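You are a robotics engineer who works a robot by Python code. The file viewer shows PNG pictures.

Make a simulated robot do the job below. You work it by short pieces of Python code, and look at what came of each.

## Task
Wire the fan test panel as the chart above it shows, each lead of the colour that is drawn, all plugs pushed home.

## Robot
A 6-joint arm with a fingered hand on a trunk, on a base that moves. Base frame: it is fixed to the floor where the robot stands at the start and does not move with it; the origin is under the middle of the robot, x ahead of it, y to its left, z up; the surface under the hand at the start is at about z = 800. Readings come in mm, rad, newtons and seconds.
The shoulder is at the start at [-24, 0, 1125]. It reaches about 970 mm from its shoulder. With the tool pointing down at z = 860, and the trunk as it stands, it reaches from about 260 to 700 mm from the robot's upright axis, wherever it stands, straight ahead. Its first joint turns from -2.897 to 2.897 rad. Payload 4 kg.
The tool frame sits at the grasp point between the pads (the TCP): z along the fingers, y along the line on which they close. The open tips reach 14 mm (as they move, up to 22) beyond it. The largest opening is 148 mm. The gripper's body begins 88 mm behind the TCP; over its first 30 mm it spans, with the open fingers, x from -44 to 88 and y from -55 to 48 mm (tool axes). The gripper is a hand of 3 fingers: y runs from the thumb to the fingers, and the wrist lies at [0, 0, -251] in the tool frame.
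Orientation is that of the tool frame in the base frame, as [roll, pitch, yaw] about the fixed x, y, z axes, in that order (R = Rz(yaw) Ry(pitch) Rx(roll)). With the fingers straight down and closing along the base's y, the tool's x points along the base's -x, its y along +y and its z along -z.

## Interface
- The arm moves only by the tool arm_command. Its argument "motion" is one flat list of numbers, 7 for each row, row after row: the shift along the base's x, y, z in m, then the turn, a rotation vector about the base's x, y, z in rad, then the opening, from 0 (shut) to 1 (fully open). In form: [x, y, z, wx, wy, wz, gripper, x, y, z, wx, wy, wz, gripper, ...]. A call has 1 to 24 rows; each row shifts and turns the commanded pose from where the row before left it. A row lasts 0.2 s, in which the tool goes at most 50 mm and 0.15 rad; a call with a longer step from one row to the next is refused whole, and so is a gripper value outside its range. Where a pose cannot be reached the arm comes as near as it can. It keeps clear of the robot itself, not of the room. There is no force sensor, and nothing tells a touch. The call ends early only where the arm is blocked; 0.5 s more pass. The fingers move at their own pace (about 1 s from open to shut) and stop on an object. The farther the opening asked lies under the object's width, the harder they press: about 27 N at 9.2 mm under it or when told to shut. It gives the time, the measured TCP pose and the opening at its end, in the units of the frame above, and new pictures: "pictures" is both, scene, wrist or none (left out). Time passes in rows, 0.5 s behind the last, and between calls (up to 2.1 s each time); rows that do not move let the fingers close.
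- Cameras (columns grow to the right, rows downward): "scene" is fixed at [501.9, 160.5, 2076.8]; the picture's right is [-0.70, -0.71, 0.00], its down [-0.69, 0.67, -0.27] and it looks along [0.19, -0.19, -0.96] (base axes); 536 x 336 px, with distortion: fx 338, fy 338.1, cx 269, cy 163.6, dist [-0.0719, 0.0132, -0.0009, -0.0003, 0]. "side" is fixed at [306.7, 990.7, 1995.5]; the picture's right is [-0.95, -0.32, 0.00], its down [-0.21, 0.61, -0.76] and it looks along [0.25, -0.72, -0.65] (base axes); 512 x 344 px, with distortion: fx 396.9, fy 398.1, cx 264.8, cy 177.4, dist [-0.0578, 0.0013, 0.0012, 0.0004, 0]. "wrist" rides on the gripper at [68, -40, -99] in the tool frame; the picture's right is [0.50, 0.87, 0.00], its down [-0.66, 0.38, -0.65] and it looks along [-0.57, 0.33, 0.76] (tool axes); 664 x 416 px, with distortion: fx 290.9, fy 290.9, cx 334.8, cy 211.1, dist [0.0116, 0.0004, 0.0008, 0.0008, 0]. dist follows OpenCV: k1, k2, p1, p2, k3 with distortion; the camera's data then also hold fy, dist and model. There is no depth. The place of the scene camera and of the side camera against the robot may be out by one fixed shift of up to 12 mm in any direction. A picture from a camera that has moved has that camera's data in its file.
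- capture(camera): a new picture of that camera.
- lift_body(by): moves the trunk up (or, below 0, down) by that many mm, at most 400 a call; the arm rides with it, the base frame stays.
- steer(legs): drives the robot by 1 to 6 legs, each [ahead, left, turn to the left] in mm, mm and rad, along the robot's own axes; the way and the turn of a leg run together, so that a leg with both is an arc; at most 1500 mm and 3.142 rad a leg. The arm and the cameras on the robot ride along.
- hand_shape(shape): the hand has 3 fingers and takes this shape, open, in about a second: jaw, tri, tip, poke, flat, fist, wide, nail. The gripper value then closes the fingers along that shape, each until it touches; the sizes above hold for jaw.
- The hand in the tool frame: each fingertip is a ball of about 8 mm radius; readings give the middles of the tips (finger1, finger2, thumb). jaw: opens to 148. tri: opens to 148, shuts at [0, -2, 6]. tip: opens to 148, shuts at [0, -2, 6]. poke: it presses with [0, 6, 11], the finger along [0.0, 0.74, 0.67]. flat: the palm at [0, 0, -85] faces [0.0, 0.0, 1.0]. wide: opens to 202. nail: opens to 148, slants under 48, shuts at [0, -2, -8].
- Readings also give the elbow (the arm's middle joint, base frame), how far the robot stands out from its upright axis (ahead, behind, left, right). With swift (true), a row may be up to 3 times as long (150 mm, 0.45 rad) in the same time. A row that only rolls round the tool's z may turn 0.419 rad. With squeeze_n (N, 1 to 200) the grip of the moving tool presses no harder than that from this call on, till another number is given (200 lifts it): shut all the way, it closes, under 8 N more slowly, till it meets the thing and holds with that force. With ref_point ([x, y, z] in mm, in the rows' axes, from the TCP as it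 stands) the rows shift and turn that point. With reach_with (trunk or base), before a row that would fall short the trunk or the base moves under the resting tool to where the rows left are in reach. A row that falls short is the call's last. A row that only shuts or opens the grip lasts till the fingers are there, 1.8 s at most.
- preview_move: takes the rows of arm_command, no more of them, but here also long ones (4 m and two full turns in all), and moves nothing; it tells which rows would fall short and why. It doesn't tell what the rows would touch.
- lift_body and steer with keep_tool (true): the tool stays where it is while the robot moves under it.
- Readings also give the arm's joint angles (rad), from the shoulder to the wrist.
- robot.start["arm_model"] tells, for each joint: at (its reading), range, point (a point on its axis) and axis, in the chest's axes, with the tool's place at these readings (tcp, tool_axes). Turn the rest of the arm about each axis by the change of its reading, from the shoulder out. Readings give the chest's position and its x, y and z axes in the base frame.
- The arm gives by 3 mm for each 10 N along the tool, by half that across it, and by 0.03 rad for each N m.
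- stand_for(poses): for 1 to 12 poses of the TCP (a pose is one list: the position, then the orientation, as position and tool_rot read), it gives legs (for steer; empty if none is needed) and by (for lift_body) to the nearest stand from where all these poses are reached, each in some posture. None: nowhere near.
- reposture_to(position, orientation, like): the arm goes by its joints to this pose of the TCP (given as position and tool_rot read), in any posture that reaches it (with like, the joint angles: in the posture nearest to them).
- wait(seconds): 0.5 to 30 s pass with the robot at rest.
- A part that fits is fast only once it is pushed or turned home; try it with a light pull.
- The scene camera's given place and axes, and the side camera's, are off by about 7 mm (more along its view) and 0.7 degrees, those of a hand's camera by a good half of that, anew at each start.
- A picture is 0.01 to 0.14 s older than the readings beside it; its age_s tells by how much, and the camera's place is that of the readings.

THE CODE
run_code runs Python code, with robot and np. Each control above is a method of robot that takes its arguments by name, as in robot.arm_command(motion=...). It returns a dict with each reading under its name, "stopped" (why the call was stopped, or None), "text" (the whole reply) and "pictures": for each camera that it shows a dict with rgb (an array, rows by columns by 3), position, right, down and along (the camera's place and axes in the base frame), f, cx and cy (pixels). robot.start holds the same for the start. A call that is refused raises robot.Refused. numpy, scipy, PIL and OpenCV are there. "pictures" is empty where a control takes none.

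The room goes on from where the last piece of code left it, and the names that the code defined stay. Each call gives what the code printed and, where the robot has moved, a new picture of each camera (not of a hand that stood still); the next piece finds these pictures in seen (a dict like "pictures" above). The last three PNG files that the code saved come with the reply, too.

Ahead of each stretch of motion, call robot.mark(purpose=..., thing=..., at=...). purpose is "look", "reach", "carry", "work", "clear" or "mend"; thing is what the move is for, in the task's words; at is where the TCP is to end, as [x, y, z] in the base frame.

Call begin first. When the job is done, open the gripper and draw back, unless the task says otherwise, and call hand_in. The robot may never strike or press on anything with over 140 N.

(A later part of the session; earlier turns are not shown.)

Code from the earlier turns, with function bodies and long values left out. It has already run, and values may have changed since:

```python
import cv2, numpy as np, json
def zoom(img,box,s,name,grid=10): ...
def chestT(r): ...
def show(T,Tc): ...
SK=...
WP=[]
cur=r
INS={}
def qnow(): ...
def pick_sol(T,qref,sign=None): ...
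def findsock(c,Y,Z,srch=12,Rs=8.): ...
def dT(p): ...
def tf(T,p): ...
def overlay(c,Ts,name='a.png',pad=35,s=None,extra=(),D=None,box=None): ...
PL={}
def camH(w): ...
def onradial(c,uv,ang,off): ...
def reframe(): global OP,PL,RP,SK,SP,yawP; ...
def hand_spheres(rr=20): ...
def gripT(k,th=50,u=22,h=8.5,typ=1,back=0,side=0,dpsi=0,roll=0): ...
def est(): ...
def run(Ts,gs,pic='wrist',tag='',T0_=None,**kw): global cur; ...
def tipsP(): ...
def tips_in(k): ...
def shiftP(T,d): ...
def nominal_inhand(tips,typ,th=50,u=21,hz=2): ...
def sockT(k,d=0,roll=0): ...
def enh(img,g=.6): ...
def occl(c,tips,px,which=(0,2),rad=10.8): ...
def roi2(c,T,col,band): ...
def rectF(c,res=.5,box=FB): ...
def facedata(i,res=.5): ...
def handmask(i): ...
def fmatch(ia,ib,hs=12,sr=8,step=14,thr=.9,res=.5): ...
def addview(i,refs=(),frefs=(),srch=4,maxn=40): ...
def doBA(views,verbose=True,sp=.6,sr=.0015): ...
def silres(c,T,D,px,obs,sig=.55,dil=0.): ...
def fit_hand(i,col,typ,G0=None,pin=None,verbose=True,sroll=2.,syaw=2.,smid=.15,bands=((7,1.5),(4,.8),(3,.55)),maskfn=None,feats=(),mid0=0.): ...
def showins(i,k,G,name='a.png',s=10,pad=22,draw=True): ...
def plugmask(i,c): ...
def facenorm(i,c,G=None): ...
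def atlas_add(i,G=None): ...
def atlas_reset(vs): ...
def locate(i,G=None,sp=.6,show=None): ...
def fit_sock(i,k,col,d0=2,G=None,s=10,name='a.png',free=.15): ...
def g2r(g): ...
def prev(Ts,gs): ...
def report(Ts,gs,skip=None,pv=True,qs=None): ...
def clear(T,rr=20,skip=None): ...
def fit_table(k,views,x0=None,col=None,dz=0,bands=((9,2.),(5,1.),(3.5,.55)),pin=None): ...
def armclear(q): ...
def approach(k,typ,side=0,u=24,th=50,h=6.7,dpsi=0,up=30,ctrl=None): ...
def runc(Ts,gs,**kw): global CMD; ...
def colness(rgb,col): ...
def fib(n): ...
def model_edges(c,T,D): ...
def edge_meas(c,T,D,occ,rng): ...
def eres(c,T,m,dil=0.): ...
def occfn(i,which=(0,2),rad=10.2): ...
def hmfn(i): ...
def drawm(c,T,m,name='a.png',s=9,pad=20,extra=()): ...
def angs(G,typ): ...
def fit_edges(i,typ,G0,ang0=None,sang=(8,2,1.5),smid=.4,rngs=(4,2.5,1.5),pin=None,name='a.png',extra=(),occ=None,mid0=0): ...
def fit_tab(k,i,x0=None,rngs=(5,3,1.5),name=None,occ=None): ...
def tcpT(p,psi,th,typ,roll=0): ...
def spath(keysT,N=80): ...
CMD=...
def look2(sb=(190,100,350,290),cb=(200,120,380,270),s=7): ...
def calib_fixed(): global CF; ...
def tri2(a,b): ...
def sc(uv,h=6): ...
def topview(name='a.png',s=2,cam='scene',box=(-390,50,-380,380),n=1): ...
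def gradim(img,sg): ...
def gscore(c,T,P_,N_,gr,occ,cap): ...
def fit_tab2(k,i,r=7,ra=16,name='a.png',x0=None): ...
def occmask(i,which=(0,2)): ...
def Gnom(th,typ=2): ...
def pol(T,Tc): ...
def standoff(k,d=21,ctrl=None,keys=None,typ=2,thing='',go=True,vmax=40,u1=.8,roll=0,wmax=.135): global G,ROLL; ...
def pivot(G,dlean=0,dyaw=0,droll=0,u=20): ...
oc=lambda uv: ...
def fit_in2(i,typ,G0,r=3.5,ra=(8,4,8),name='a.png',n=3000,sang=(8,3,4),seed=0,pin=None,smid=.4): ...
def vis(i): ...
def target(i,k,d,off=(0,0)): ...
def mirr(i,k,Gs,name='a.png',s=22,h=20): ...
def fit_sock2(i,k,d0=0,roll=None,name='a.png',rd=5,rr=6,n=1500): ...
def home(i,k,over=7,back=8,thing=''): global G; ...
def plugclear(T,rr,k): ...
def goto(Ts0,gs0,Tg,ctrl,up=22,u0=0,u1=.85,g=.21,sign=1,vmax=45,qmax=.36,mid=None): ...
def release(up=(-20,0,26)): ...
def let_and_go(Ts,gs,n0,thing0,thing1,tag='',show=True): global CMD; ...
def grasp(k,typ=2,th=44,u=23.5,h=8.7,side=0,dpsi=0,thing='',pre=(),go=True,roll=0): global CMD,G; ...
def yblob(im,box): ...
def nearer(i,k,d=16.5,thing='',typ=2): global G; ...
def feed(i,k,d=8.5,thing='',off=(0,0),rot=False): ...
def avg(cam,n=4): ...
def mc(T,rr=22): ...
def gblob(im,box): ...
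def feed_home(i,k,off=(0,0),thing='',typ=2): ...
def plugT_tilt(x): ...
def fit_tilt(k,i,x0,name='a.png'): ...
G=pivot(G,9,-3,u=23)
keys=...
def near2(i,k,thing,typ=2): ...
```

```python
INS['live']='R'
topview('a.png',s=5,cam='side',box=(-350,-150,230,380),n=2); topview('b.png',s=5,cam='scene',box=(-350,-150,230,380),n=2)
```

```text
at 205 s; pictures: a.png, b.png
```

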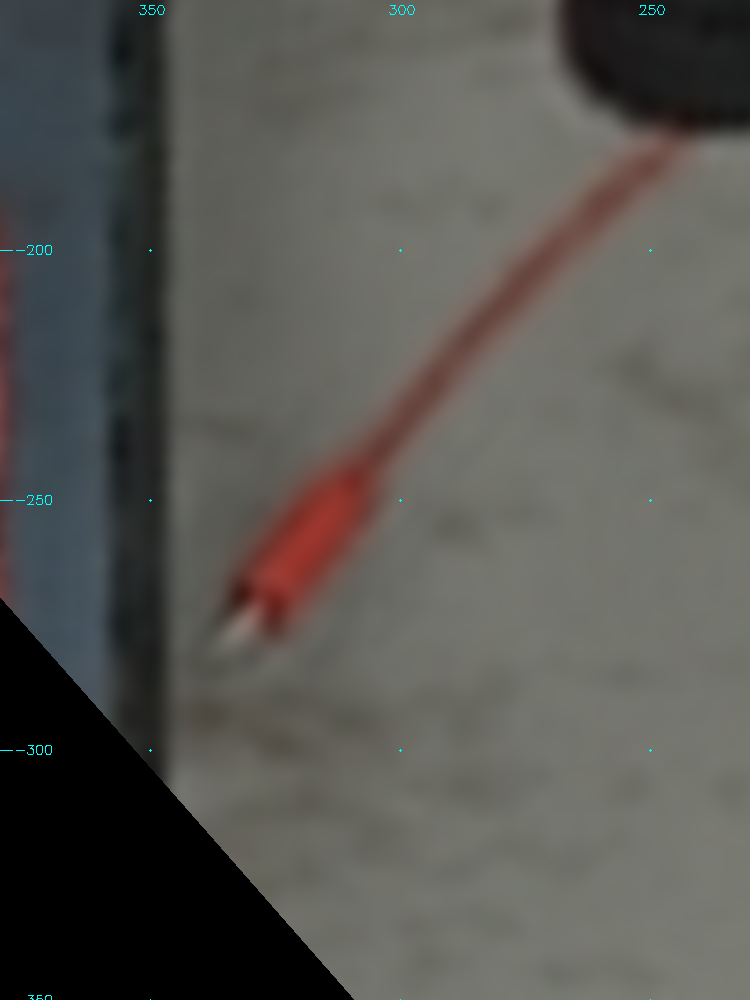

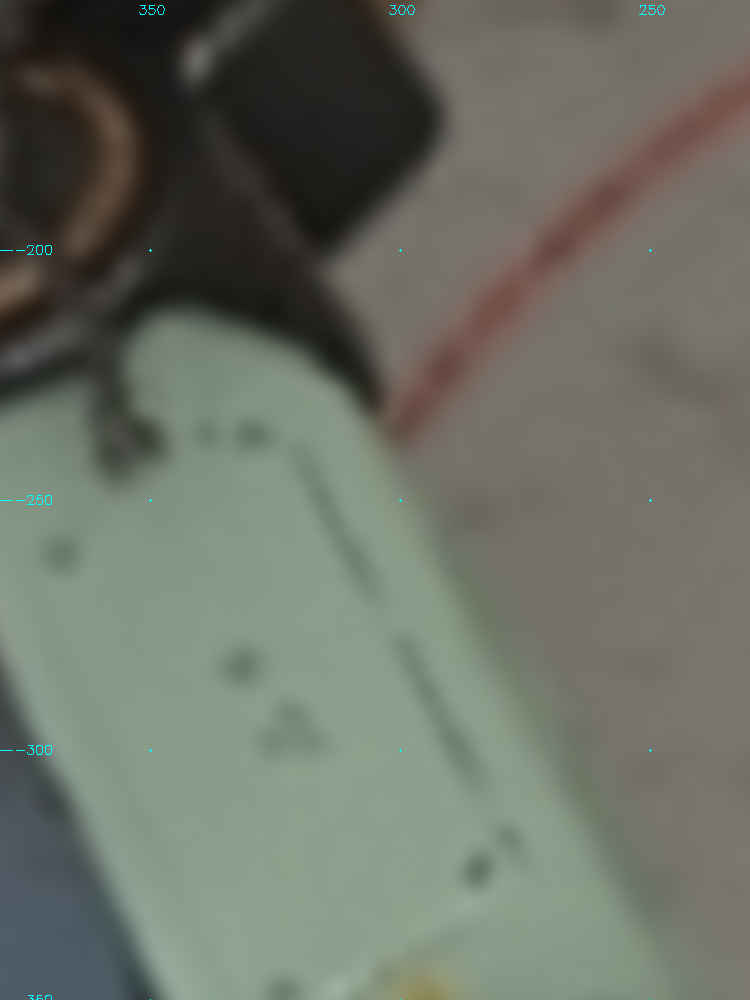

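```python
PL['R5a']=np.array([-271,331,141.])
Ts0,gs0=release(); gs0=[.14,.18,.2]
Tg=gripT('R5a',th=43,u=23.5,h=24,typ=2); print(show(Tg,chestT(cur)),mc(Tg),armclear(pick_sol(Tg,qnow(),1)))
Ts,gs=goto(Ts0,gs0,Tg,[[-130,285,960],[-255,315,920]],up=16,u1=.95); 
Ts,gs=Ts,gs
r=let_and_go(Ts,gs,3,'red plug in MAINS LIVE','red lead, plug for FUSE IN','over R5a')
if r:
    j,i=r; locate(j); fit_sock2(j,'live',name='b.png',rd=1); fit_tab2('R5a',i,r=7,ra=12); print(tips_in('R5a'))
```

```text
ok [-19  37  68  31  89 -69] | ok [ -19   37   68 -149  -89  111] ('up', (62.8, 33)) ({1: 72.6, -1: 69.1}, array([-0.04,  0.85,  0.53]))
after letting go {'table': (17.6, 10, 27), 'low': (27.0, 0, 0), 'earth': (34.1, 10, 0), 'live': (20.7, 10, 0)}
30 rows; q end [-19.  37.  68.  31.  89. -69.] max step [ 2.  4.  2.  6.  3. 12.] margin [124.  81.  56.  73.  25.  13.]
clear {'table': (18.7, 10, 29), 'low': (6.1, 0, 0), 'earth': (12.1, 12, 0), 'live': (-5.9, 10, 0)}
every row is in reach
view 79 t 205.9 TCP_P [-49.2 268.6 905.2] err [ 1.7 -1.  -0.7] [-0.15 -0.44  0.35] q [-34.  25.  91. -90.  42. 158.] w 28.3 [[18.7, 10.1, 4.4], [-18.7, 11.9, 5.7], [-0.8, -21.9, 6.0]]
view 80 t 212.3 TCP_P [-256.3  316.6  835.6] err [-0.4 -2.1 -1.2] [ 0.13  0.32 -0.16] q [-19.  37.  68.  32.  89. -70.] w 30.7 [[21.2, 12.2, 5.8], [-19.9, 12.3, 5.9], [0.2, -23.9, 6.6]]
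locate: nudge [0.06 0.43 0.16] pts 1168 rms 0.123
plug in live gap 0.27 off 0.15 -0.10 roll -13.9 pitch -1.0 yaw 0.2 n 37 rms 0.57
overlay origin [280  98] scale 9
score 0.53 [-274.4  328.8  145. ]
R5a [-273.3  328.5  142.9] n 45 rms 0.42
overlay origin [250 100] scale 7
[[  1.   -1.6  47.9]
 [-25.5 -21.2  23.4]
 [-24.1  20.2  22.4]]
at 212 s; pictures: scene, wrist, side, b.png, a.png
```

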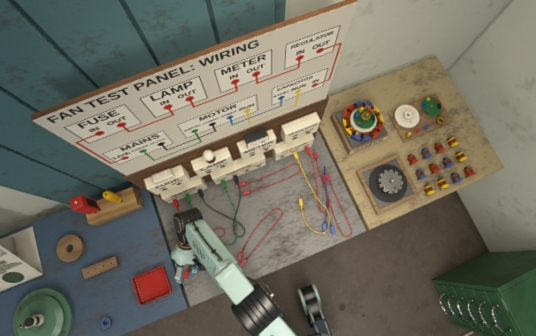

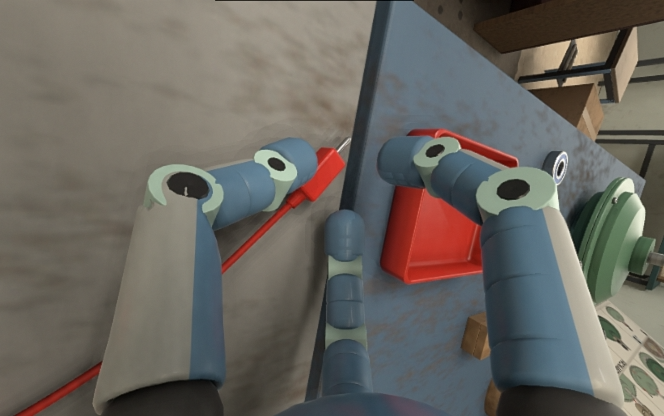

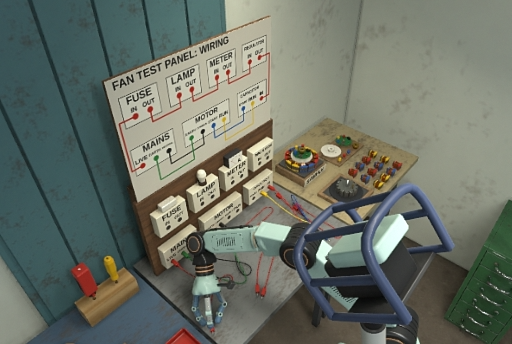

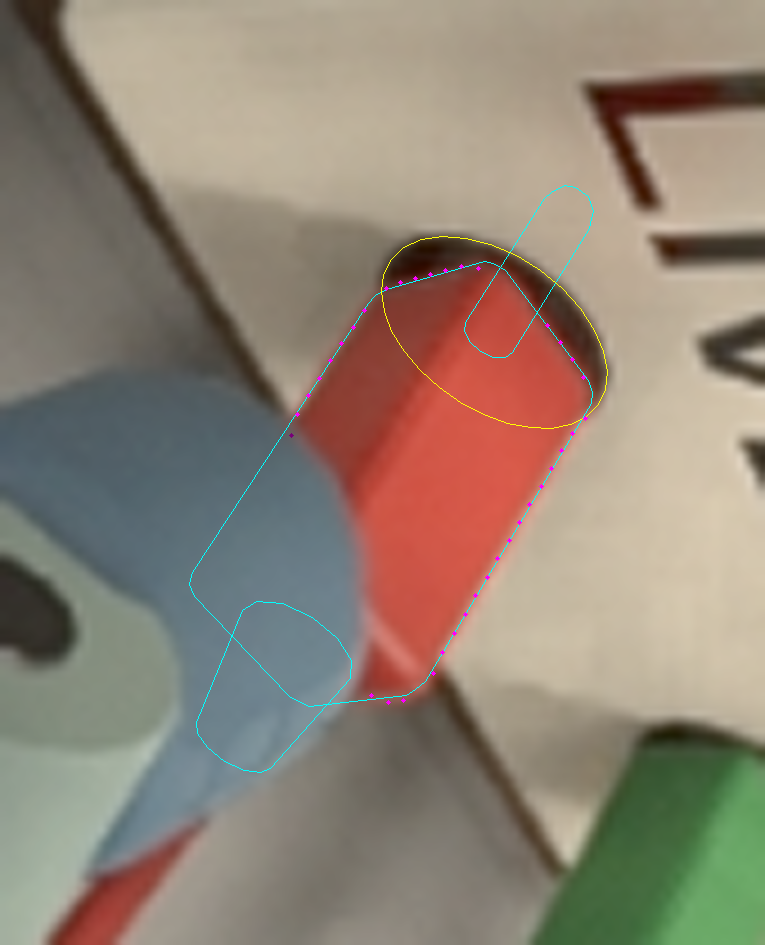

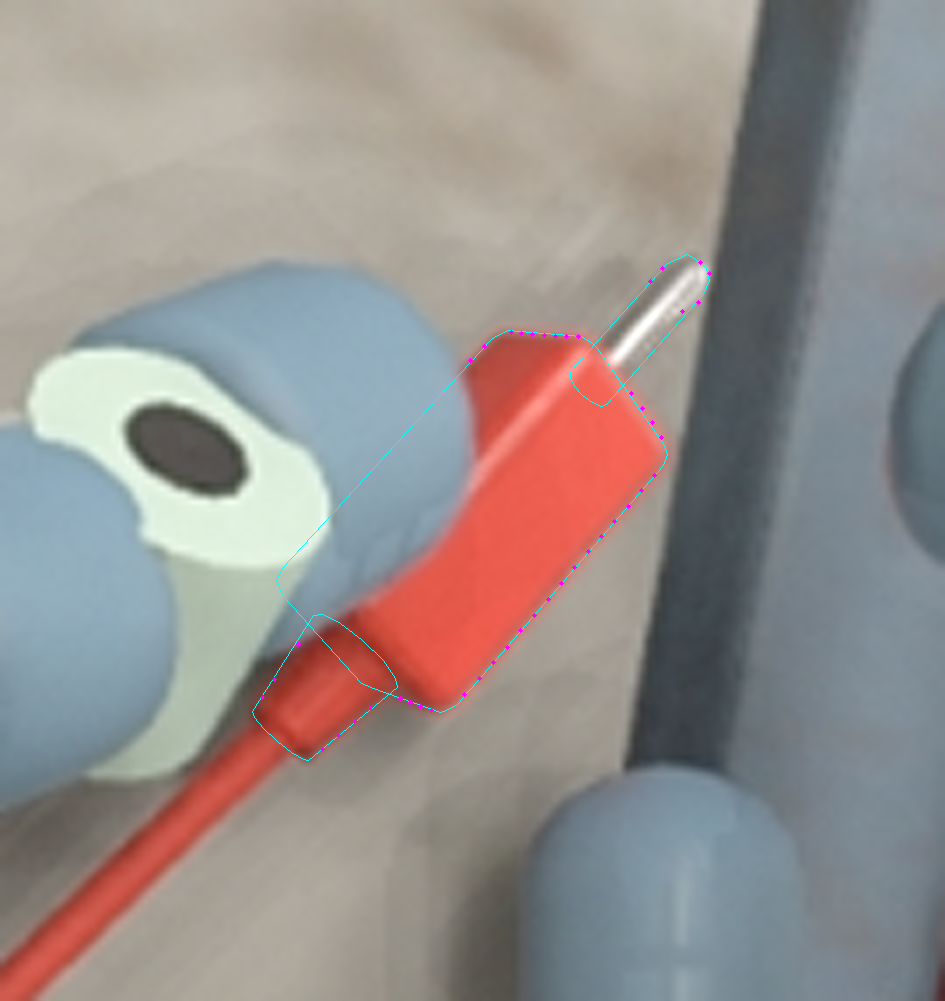

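```python
i=grasp('R5a',typ=2,th=43,u=24,h=8.7,thing='red lead, plug for FUSE IN',pre=[gripT('R5a',th=43,u=24,h=17,typ=2)])
Gx=pivot(G,57-angs(G,2)[0])
for roll in (0,-10):
    Th=sockT('FI',0,roll)@np.linalg.inv(Gx); print(roll,mc(Th,14),pol(Th,chestT(cur)))
```

```text
6 rows; q end [-19.  38.  67.  30.  88. -72.] max step [1. 1. 1. 1. 1. 1.] margin [145.  80.  65. 134.  26. 100.]
clear {'table': (1.8, 20, 3)}
every row is in reach
view 81 t 214.0 TCP_P [-258.1  317.1  819.4] err [-1.  -1.5  1.6] [0.16 0.34 0.05] q [-19.  38.  67.  30.  89. -72.] w 19.2 [[2.0, 0.7, -3.5], [-9.8, 8.2, 4.8], [-0.2, -13.1, 4.0]]
[[-19.8   0.4  23. ]
 [-18.9 -12.   12.6]
 [-21.2  11.2  11.5]]
score 0.52 [45.1  3.  -2.3]
in hand: lean,roll,yaw [46.9  1.2 -1.6] tips in plug [[-21.0, 1.0, 15.0], [-19.7, -11.3, 4.4], [-21.2, 12.1, 3.7]] pin tip [13.06  7.4  32.31] n 35 rms 0.76
overlay origin [285 121] scale 9
0 ('up', (2.9, 0)) 32/-60/129
-10 ('up', (2.9, 0)) 39/-65/125
at 214 s; pictures: scene, wrist, side, a.png
```

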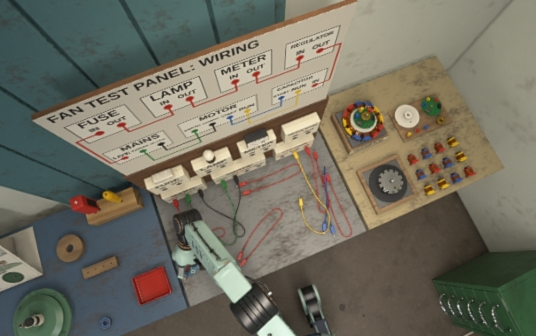

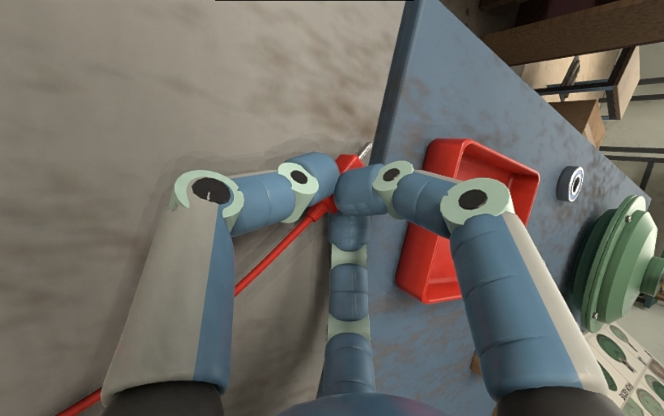

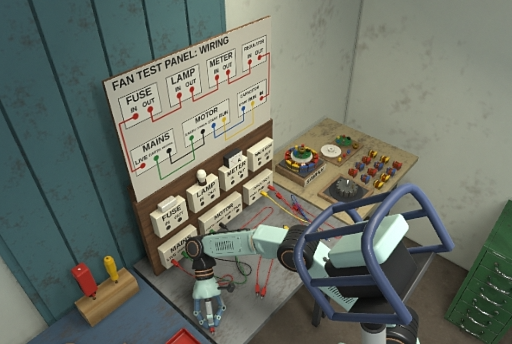

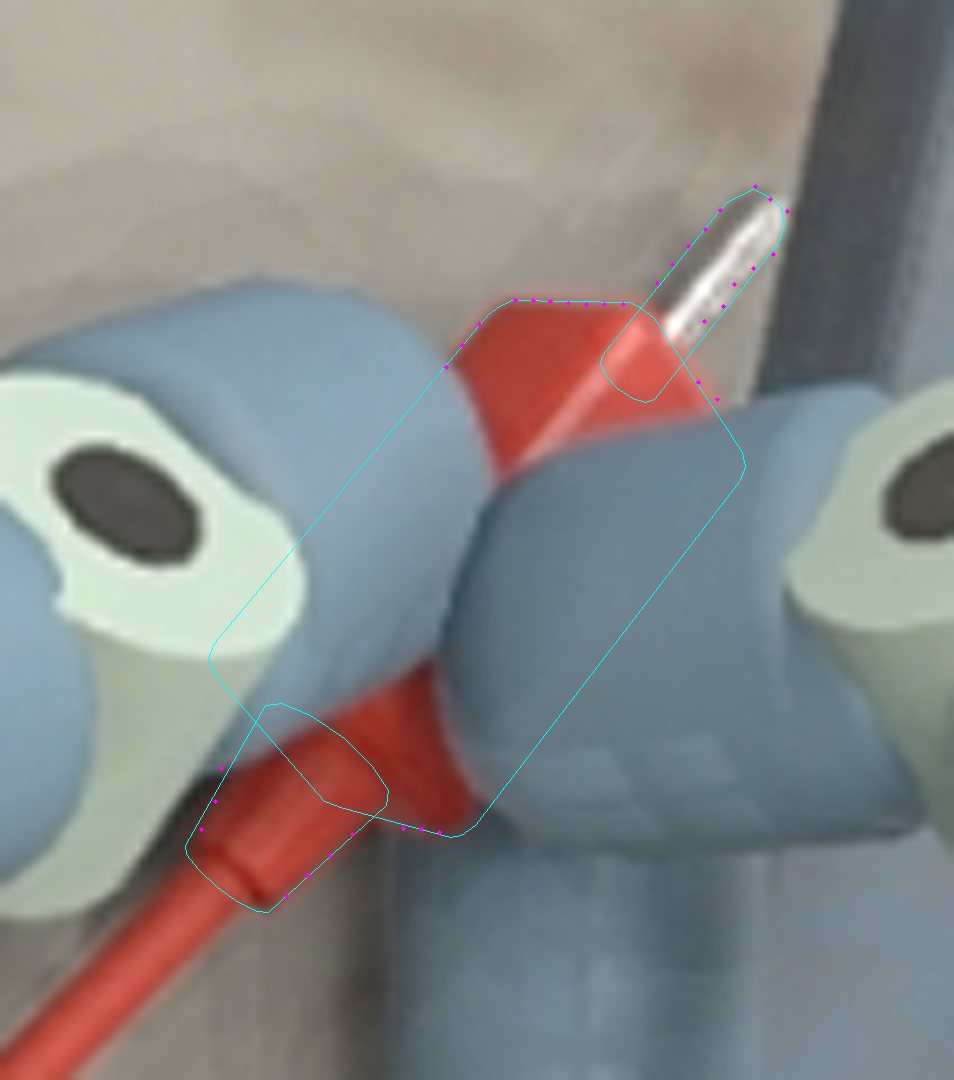

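```python
G=pivot(G,9)
keys=[shiftP(CMD,[-3,0,50]),tcpT([-245,325,965],100,42,2),tcpT([-195,315,1050],48,45,2),tcpT([-115,268,1058],8,53,2)]
i=standoff('FI',d=21,keys=keys,typ=2,thing='red lead to FUSE IN',roll=0,vmax=42,wmax=.148); 
zoom(robot.capture(camera='side')['pictures']['side']['rgb'],(140,180,290,330),7,'c.png')
```

```text
at home {'table': (222.6, 10), 'low': (93.5, 10), 'up': (2.5, 0), 'board': (38.5, 0), 'right': (604.5, 14), 'cI': (478.2, 14), 'mC': (229.6, 14), 'cR': (433.4, 14), 'neut': (155.7, 12), 'earth': (147.8, 12), 'mE': (197.6, 14), 'live': (148.3, 20)} 32/-57/126
23 rows; q end [-29.  13.  84. -60.  33. 130.] max step [ 2.  5.  4. 14.  6. 17.] margin [131.  81.  49. 102.  23.  40.]
clear {'table': (26.5, 20, 0), 'up': (23.5, 0, 22)}
every row is in reach
view 82 t 219.1 TCP_P [ -42.9  243.7 1037.6] err [-0.3 -0.9 -1.6] [-0.18 -0.27  0.31] q [-29.  12.  85. -61.  32. 130.] w 18.7 [[1.3, 2.6, -2.0], [-9.8, 8.2, 4.8], [-0.2, -13.1, 4.0]]
score 0.49 [54.3  1.3 -0.4]
in hand: lean,roll,yaw [52.9  2.1 -1.2] tips in plug [[-20.5, -1.4, 14.3], [-19.4, -11.5, 4.4], [-21.0, 11.9, 3.8]] pin tip [10.17  5.88 34.17] n 31 rms 0.88
overlay origin [285 122] scale 9
locate: nudge [0.15 0.21 0.28] pts 1496 rms 0.128
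overlay origin [283  98] scale 10
plug face vs socket [-21.84  -0.57  -0.36] pin tip [-7.87 -0.55  0.42] roll,pitch,yaw [-0.9 -3.2  0. ]
at 220 s; pictures: scene, wrist, side, b.png, a.png, c.png
```

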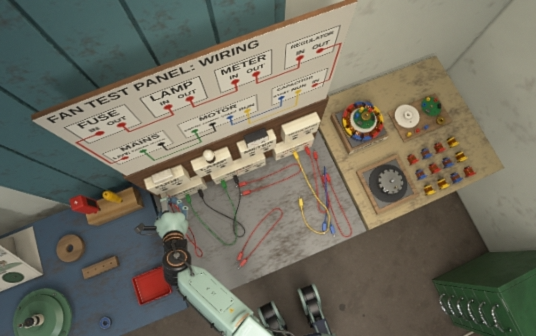

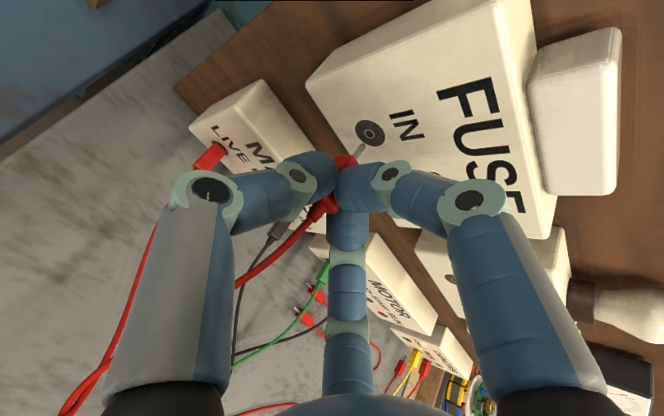

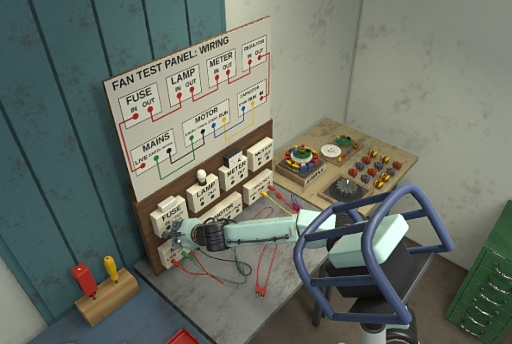

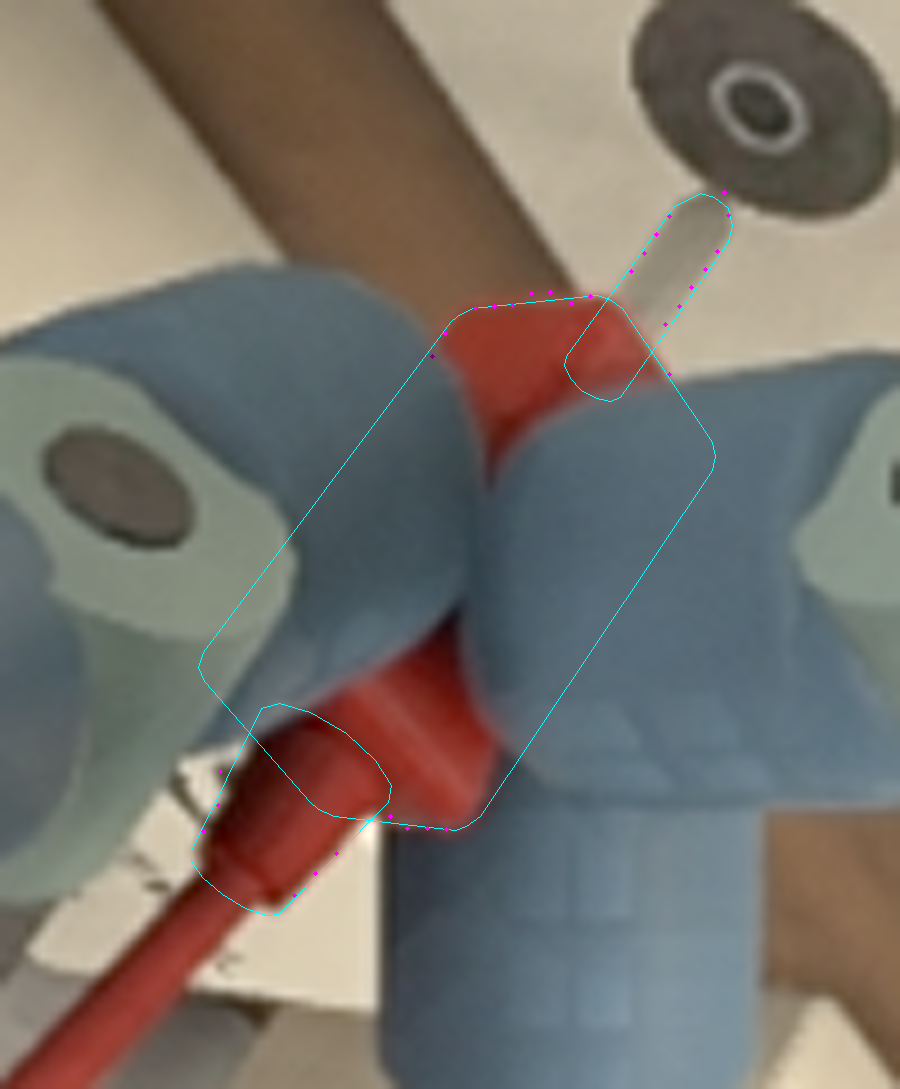

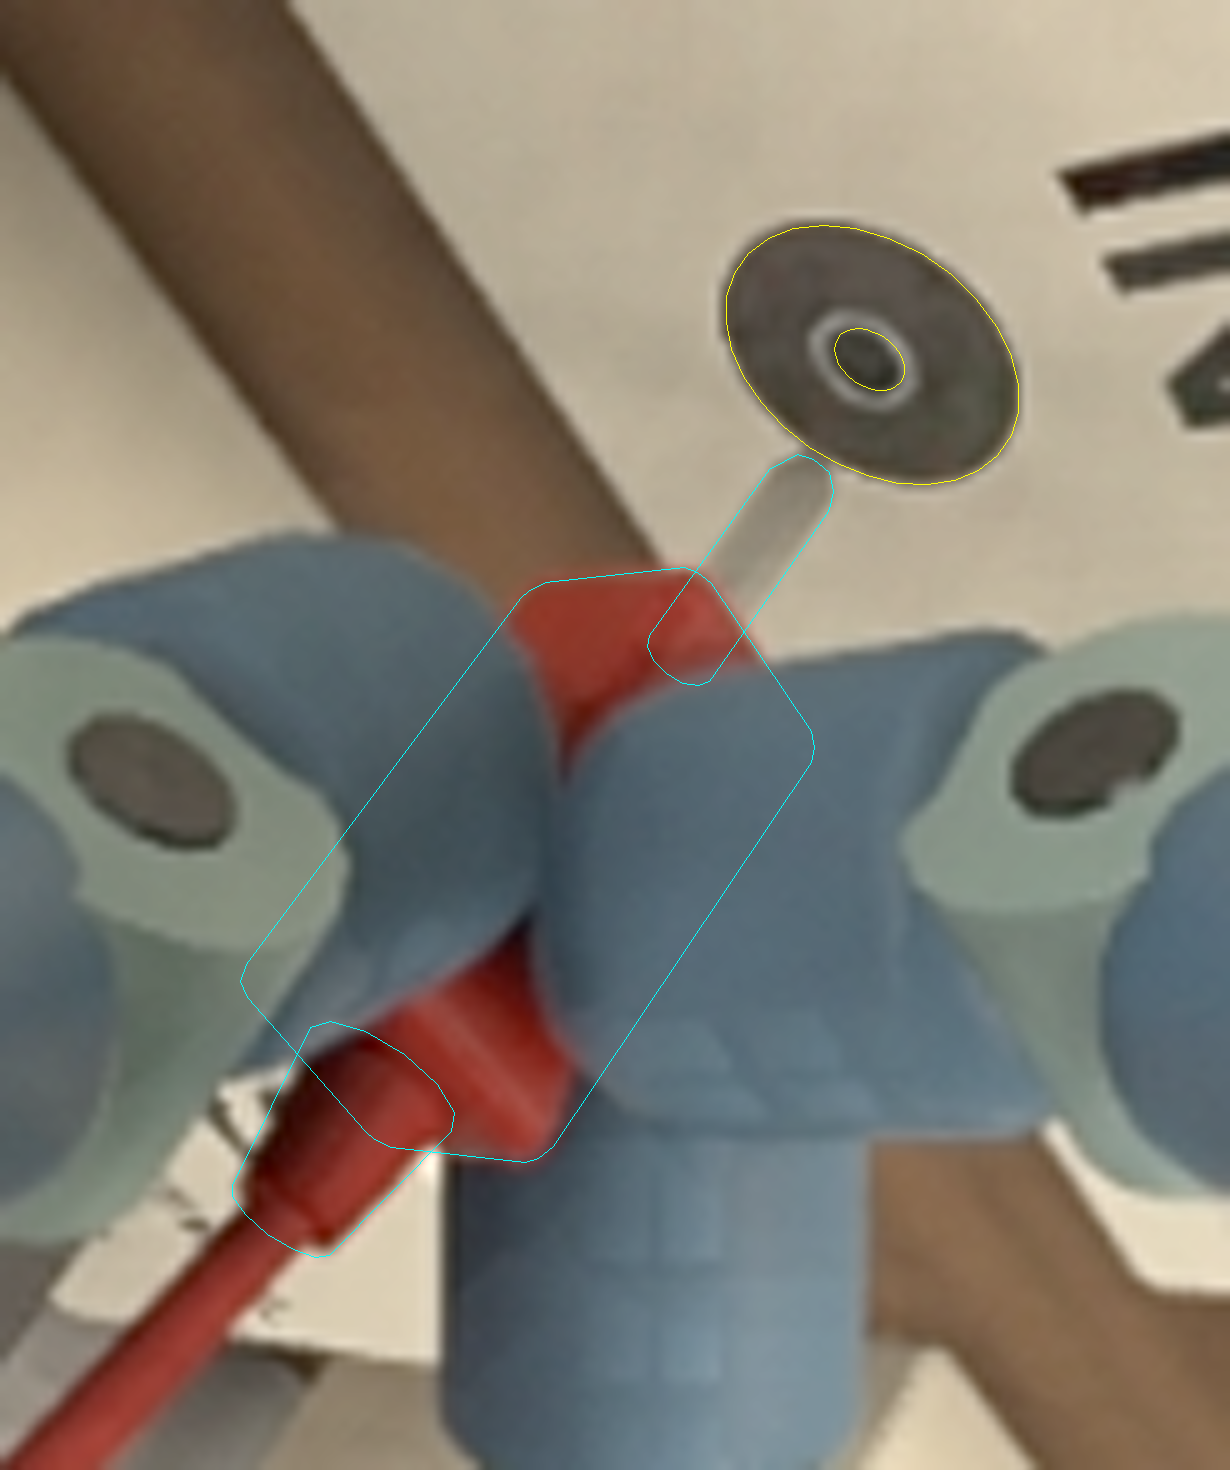

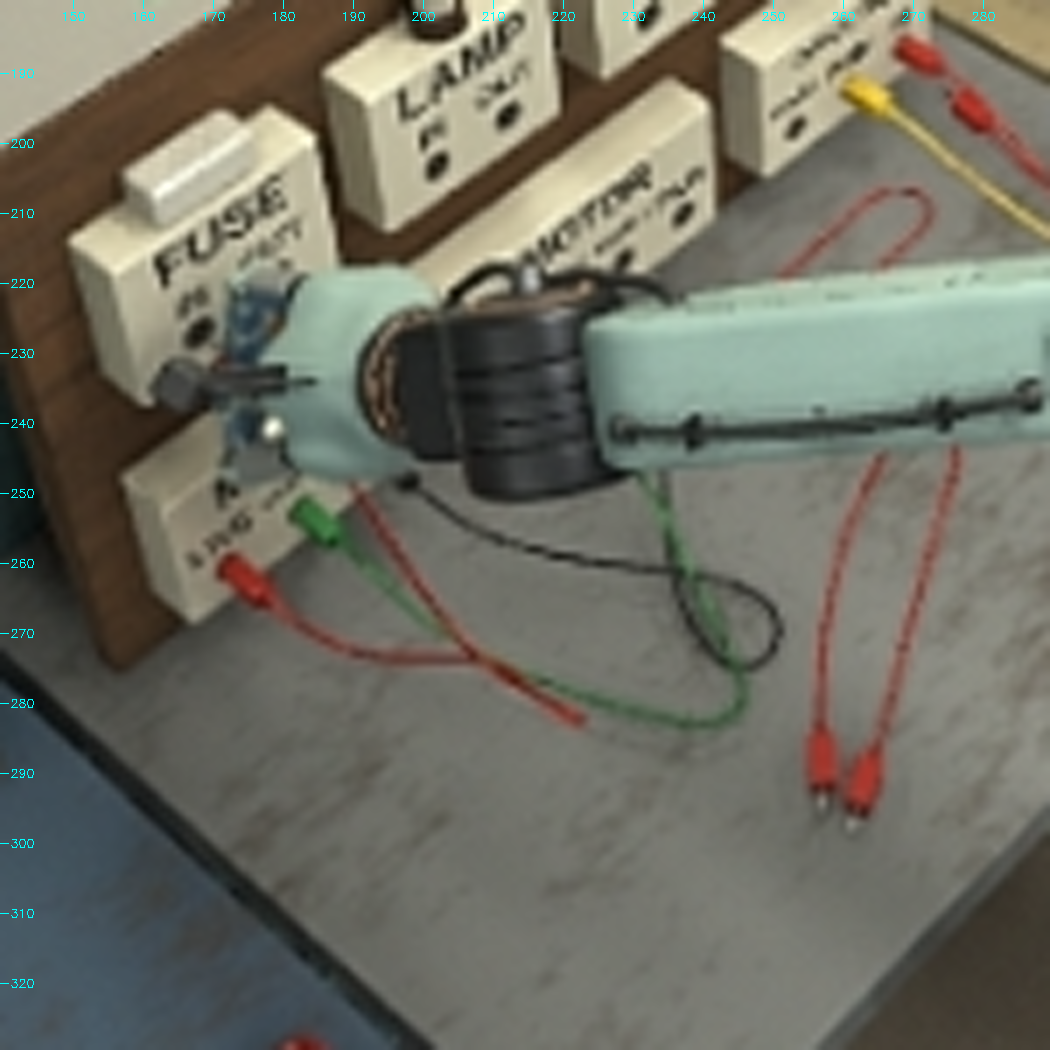

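```python
def sockoff(i,k):
    o=findsock(WP[i]['fit'],*SK[k],4,8.3)
    if o: print('socket seen at',np.round([o['Y']-SK[k][0],o['Z']-SK[k][1]],2),'R %.2f n %d rms %.2f'%(o['R'],o['n'],o['rms']))
sockoff(82,'FI'); ROLL=-1
i=near2(82,'FI','red lead to FUSE IN'); sockoff(i,'FI')
```

```text
socket seen at [ 0.01 -0.16] R 8.51 n 45 rms 0.09
2 rows; q end [-29.  14.  79. -51.  35. 120.] max step [0. 1. 3. 6. 2. 6.] margin [135.  97.  66. 109.  80.  47.]
clear {'up': (17.0, 0, 1)}
every row is in reach
view 83 t 220.6 TCP_P [ -37.9  243.3 1039.7] err [-1.3 -1.9 -1.1] [ 0.05 -0.36 -0.18] q [-29.  14.  80. -52.  35. 122.] w 18.1 [[0.5, 1.2, -1.6], [-11.0, 6.8, 4.1], [0.4, -13.0, 4.0]]
locate: nudge [0.54 1.13 0.05] pts 1328 rms 0.130
score 0.53 [55.8  3.4 -1.2]
in hand: lean,roll,yaw [55.6  2.1 -1. ] tips in plug [[-21.0, -0.7, 13.6], [-20.6, -11.0, 4.1], [-20.2, 11.8, 5.0]] pin tip [ 8.29  4.68 35.02] n 31 rms 0.65
overlay origin [290 112] scale 9
plug face vs socket [-17.58  -0.04  -1.33] pin tip [-3.6  -0.19 -1.95] roll,pitch,yaw [-0.7  2.6 -0.6]
with the earlier fit [-2.95 -0.37  0.33]
socket seen at [ 0.21 -0.21] R 8.59 n 45 rms 0.12
at 221 s; pictures: scene, wrist, side, a.png, b.png
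```

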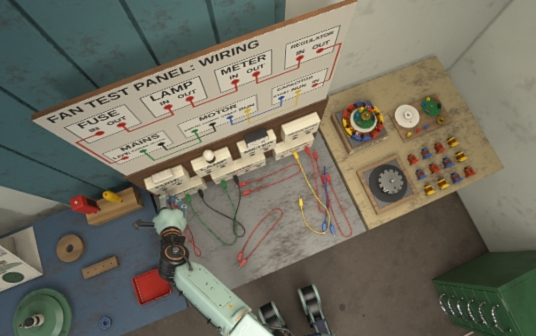

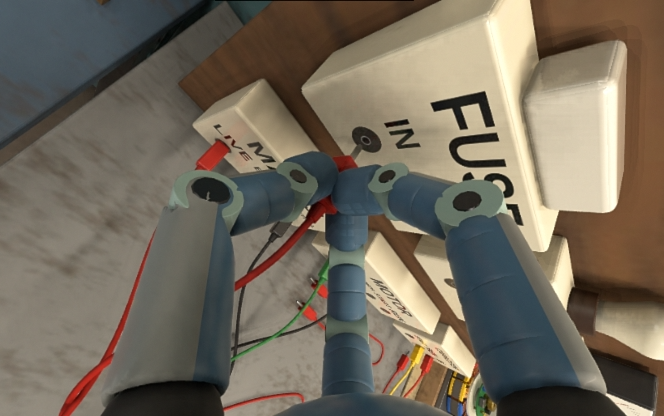

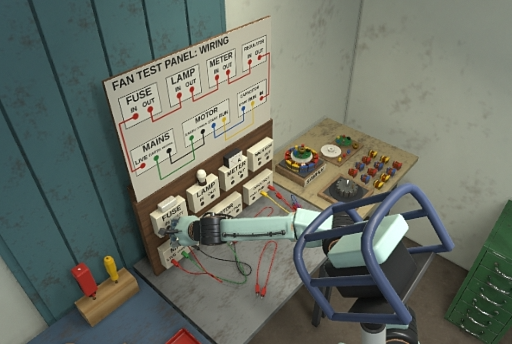

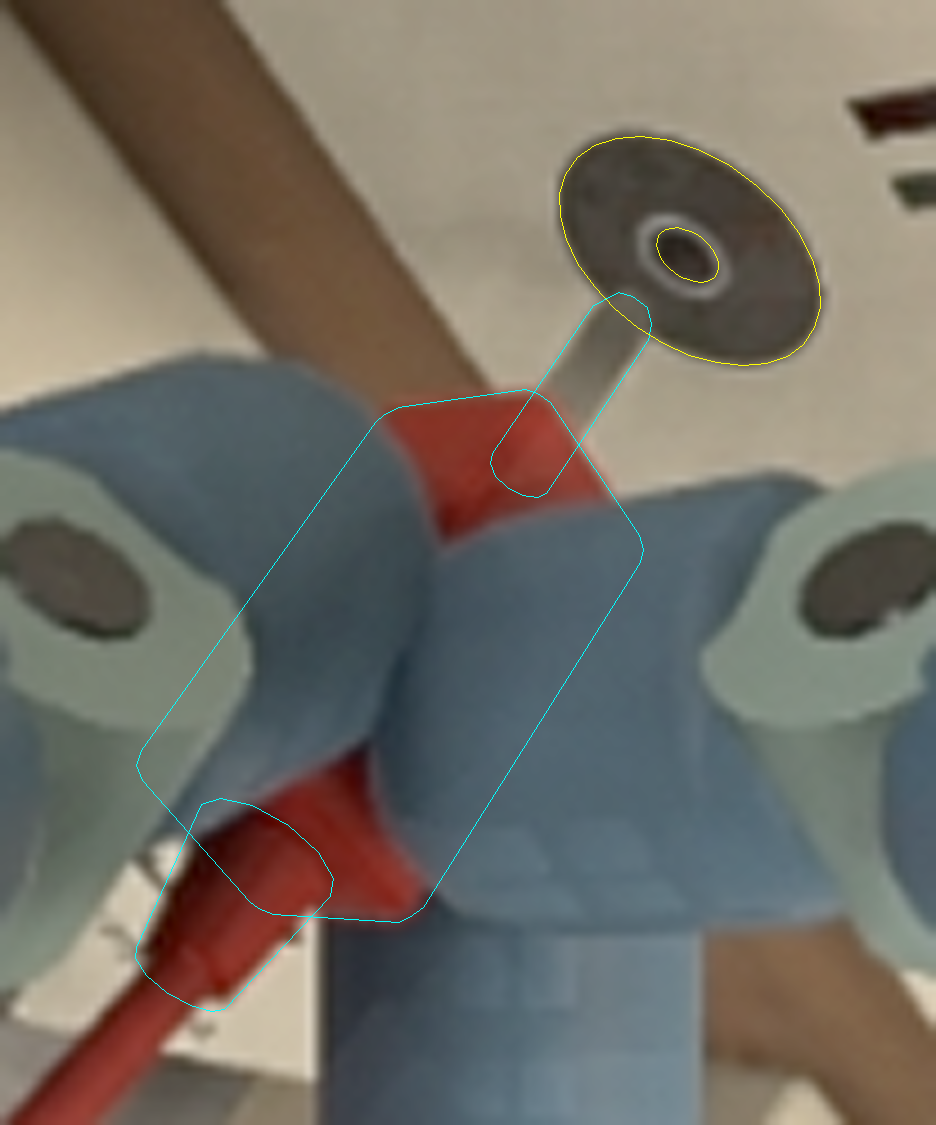

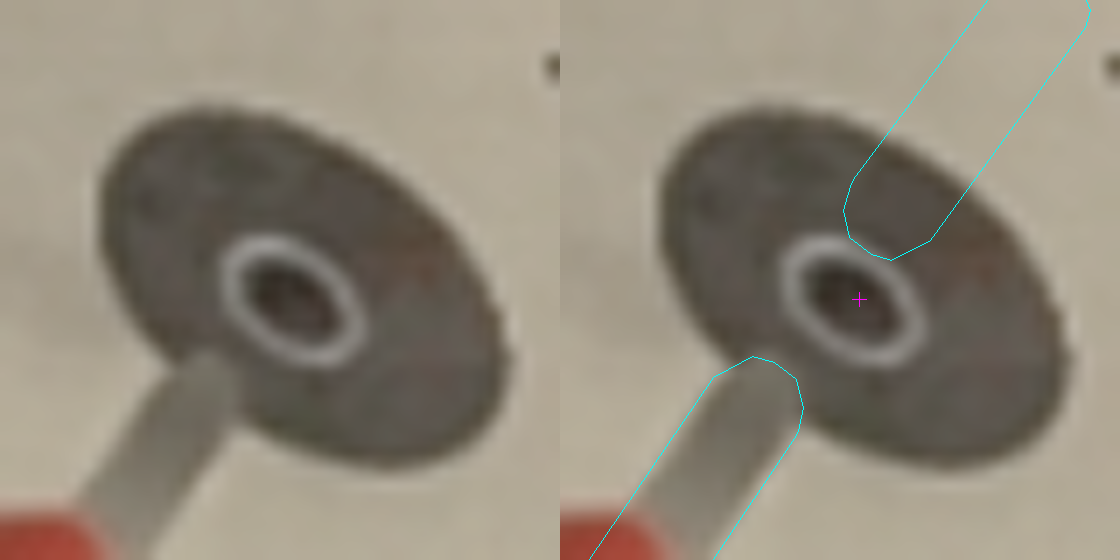

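```python
G0_=G.copy(); i=nearer(83,'FI',d=15.7,thing='red lead to FUSE IN'); E=np.linalg.inv(sockT('FI'))@vis(i)@G0_; print('with the earlier fit',np.round(tf(E,[14,0,0]),2))
```

```text
1 rows; q end [-29.  14.  81. -57.  33. 125.] max step [0. 0. 1. 4. 2. 3.] margin [135.  98.  66. 107.  82.  47.]
clear {'up': (16.1, 0, 0)}
every row is in reach
view 84 t 221.3 TCP_P [ -36.3  242.7 1040.2] err [-1.  -2.4 -1. ] [-0.07 -0.21  0.04] q [-29.  13.  82. -58.  32. 126.] w 18.9 [[0.5, 1.2, -1.6], [-11.0, 6.8, 4.1], [-0.3, -13.3, 3.6]]
locate: nudge [0.69 1.48 0.72] pts 1178 rms 0.131
score 0.49 [57.5  2.3 -1.1]
in hand: lean,roll,yaw [56.1  1.6 -1.6] tips in plug [[-21.0, -0.7, 13.4], [-20.6, -11.1, 4.0], [-20.8, 11.7, 4.2]] pin tip [ 8.38  4.27 34.92] n 31 rms 0.62
overlay origin [290 116] scale 9
plug face vs socket [-15.53   0.21   0.82] pin tip [-1.54  0.39  0.65] roll,pitch,yaw [-0.6  0.7  0.8]
with the earlier fit [-1.38 -0.01  0.7 ]
at 221 s; pictures: scene, wrist, side, a.png, b.png
```

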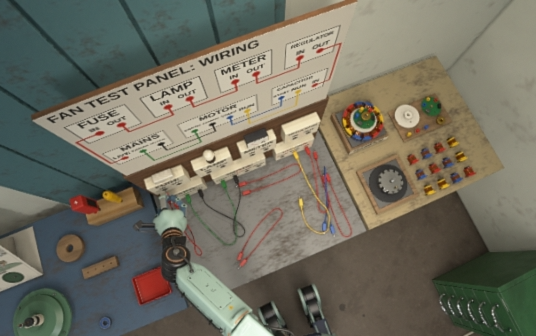

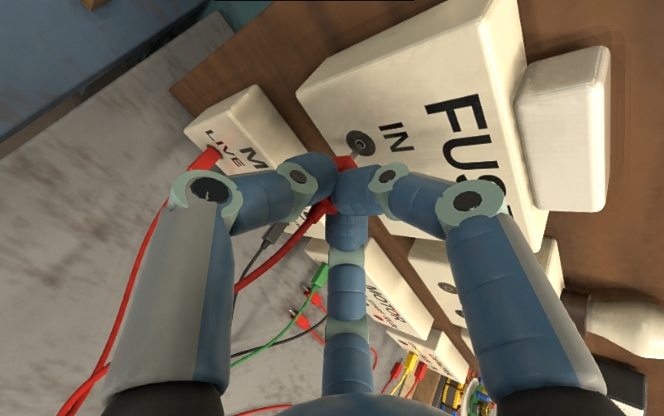

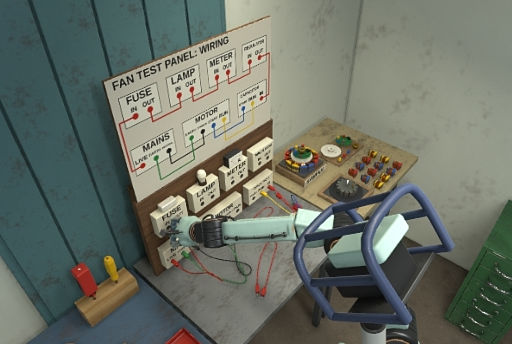

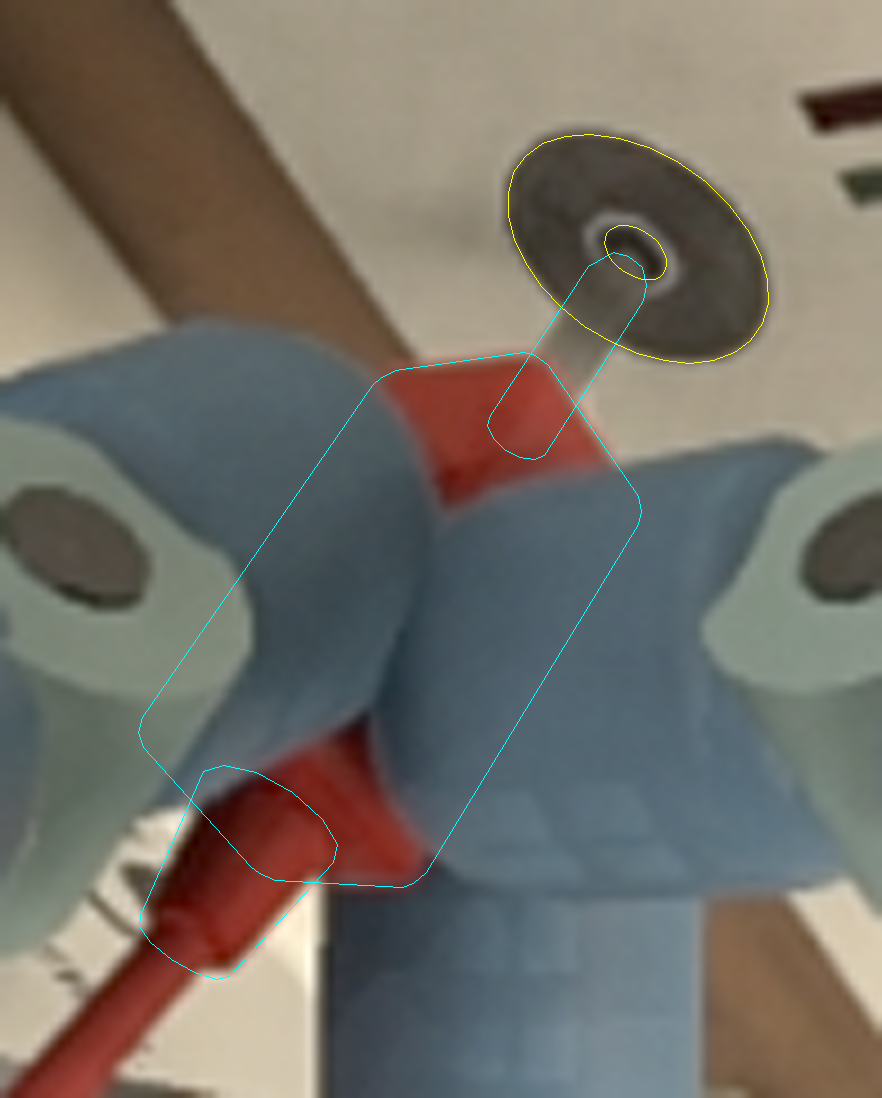

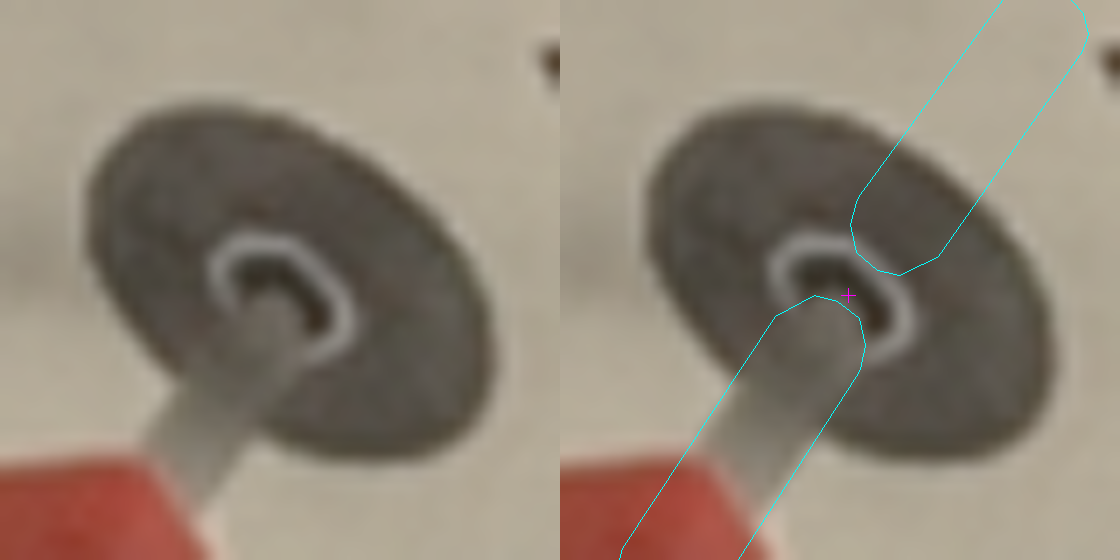

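```python
i=feed_home(84,'FI',thing='red lead into FUSE IN',off=(.3,0))
```

```text
4 rows; q end [-28.  15.  80. -56.  33. 124.] max step [0. 0. 1. 1. 0. 1.] margin [135.  98.  65. 107.  82.  47.]
clear {'up': (9.1, 0, 3)}
every row is in reach
view 85 t 222.6 TCP_P [ -30.6  243.4 1040.6] err [-2.4 -1.7  0. ] [-0.04 -0.19  0.05] q [-28.  14.  81. -56.  32. 125.] w 19.0 [[0.5, 1.2, -1.6], [-11.0, 6.8, 4.1], [-0.3, -13.3, 3.6]]
locate: nudge [0.44 0.94 0.16] pts 949 rms 0.131
overlay origin [290 123] scale 9
plug face vs socket [-10.1    0.31   0.58] pin tip [3.89 0.5  0.4 ] roll,pitch,yaw [-0.6  0.7  0.8]
score 0.46 [57.7  3.7 -2.9]
in hand: lean,roll,yaw [59.6 -1.8 -0.9] tips in plug [[-20.9, -0.4, 13.4], [-19.8, -11.3, 4.7], [-20.3, 11.4, 3.6]] pin tip [ 6.51  3.06 35.31] n 23 rms 0.75
lag -1.6 face now [-11.    0.6  -0.6]
7 rows; q end [-28.  16.  78. -55.  33. 122.] max step [0. 1. 2. 2. 0. 2.] margin [136. 100.  68. 109.  82.  49.]
clear {'up': (-6.9, 0, 2), 'board': (29.1, 0, 2)}
every row is in reach
view 86 t 224.6 TCP_P [ -21.4  243.6 1040.6] err [-0.6 -1.4  0. ] [-0.02 -0.32  0.09] q [-28.  15.  79. -56.  32. 123.] w 18.9 [[0.5, -0.8, -2.2], [-10.0, 7.8, 3.0], [-0.3, -13.3, 3.6]]
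locate: nudge [0.49 1.2  0.46] pts 713 rms 0.136
by the hand [-0.8  0.8  0.9]
plug in FI gap -0.13 off 0.04 -0.01 roll 2.6 pitch -0.2 yaw 1.0 n 18 rms 0.67
overlay origin [285 123] scale 9
at 225 s; pictures: scene, wrist, side, a.png
```

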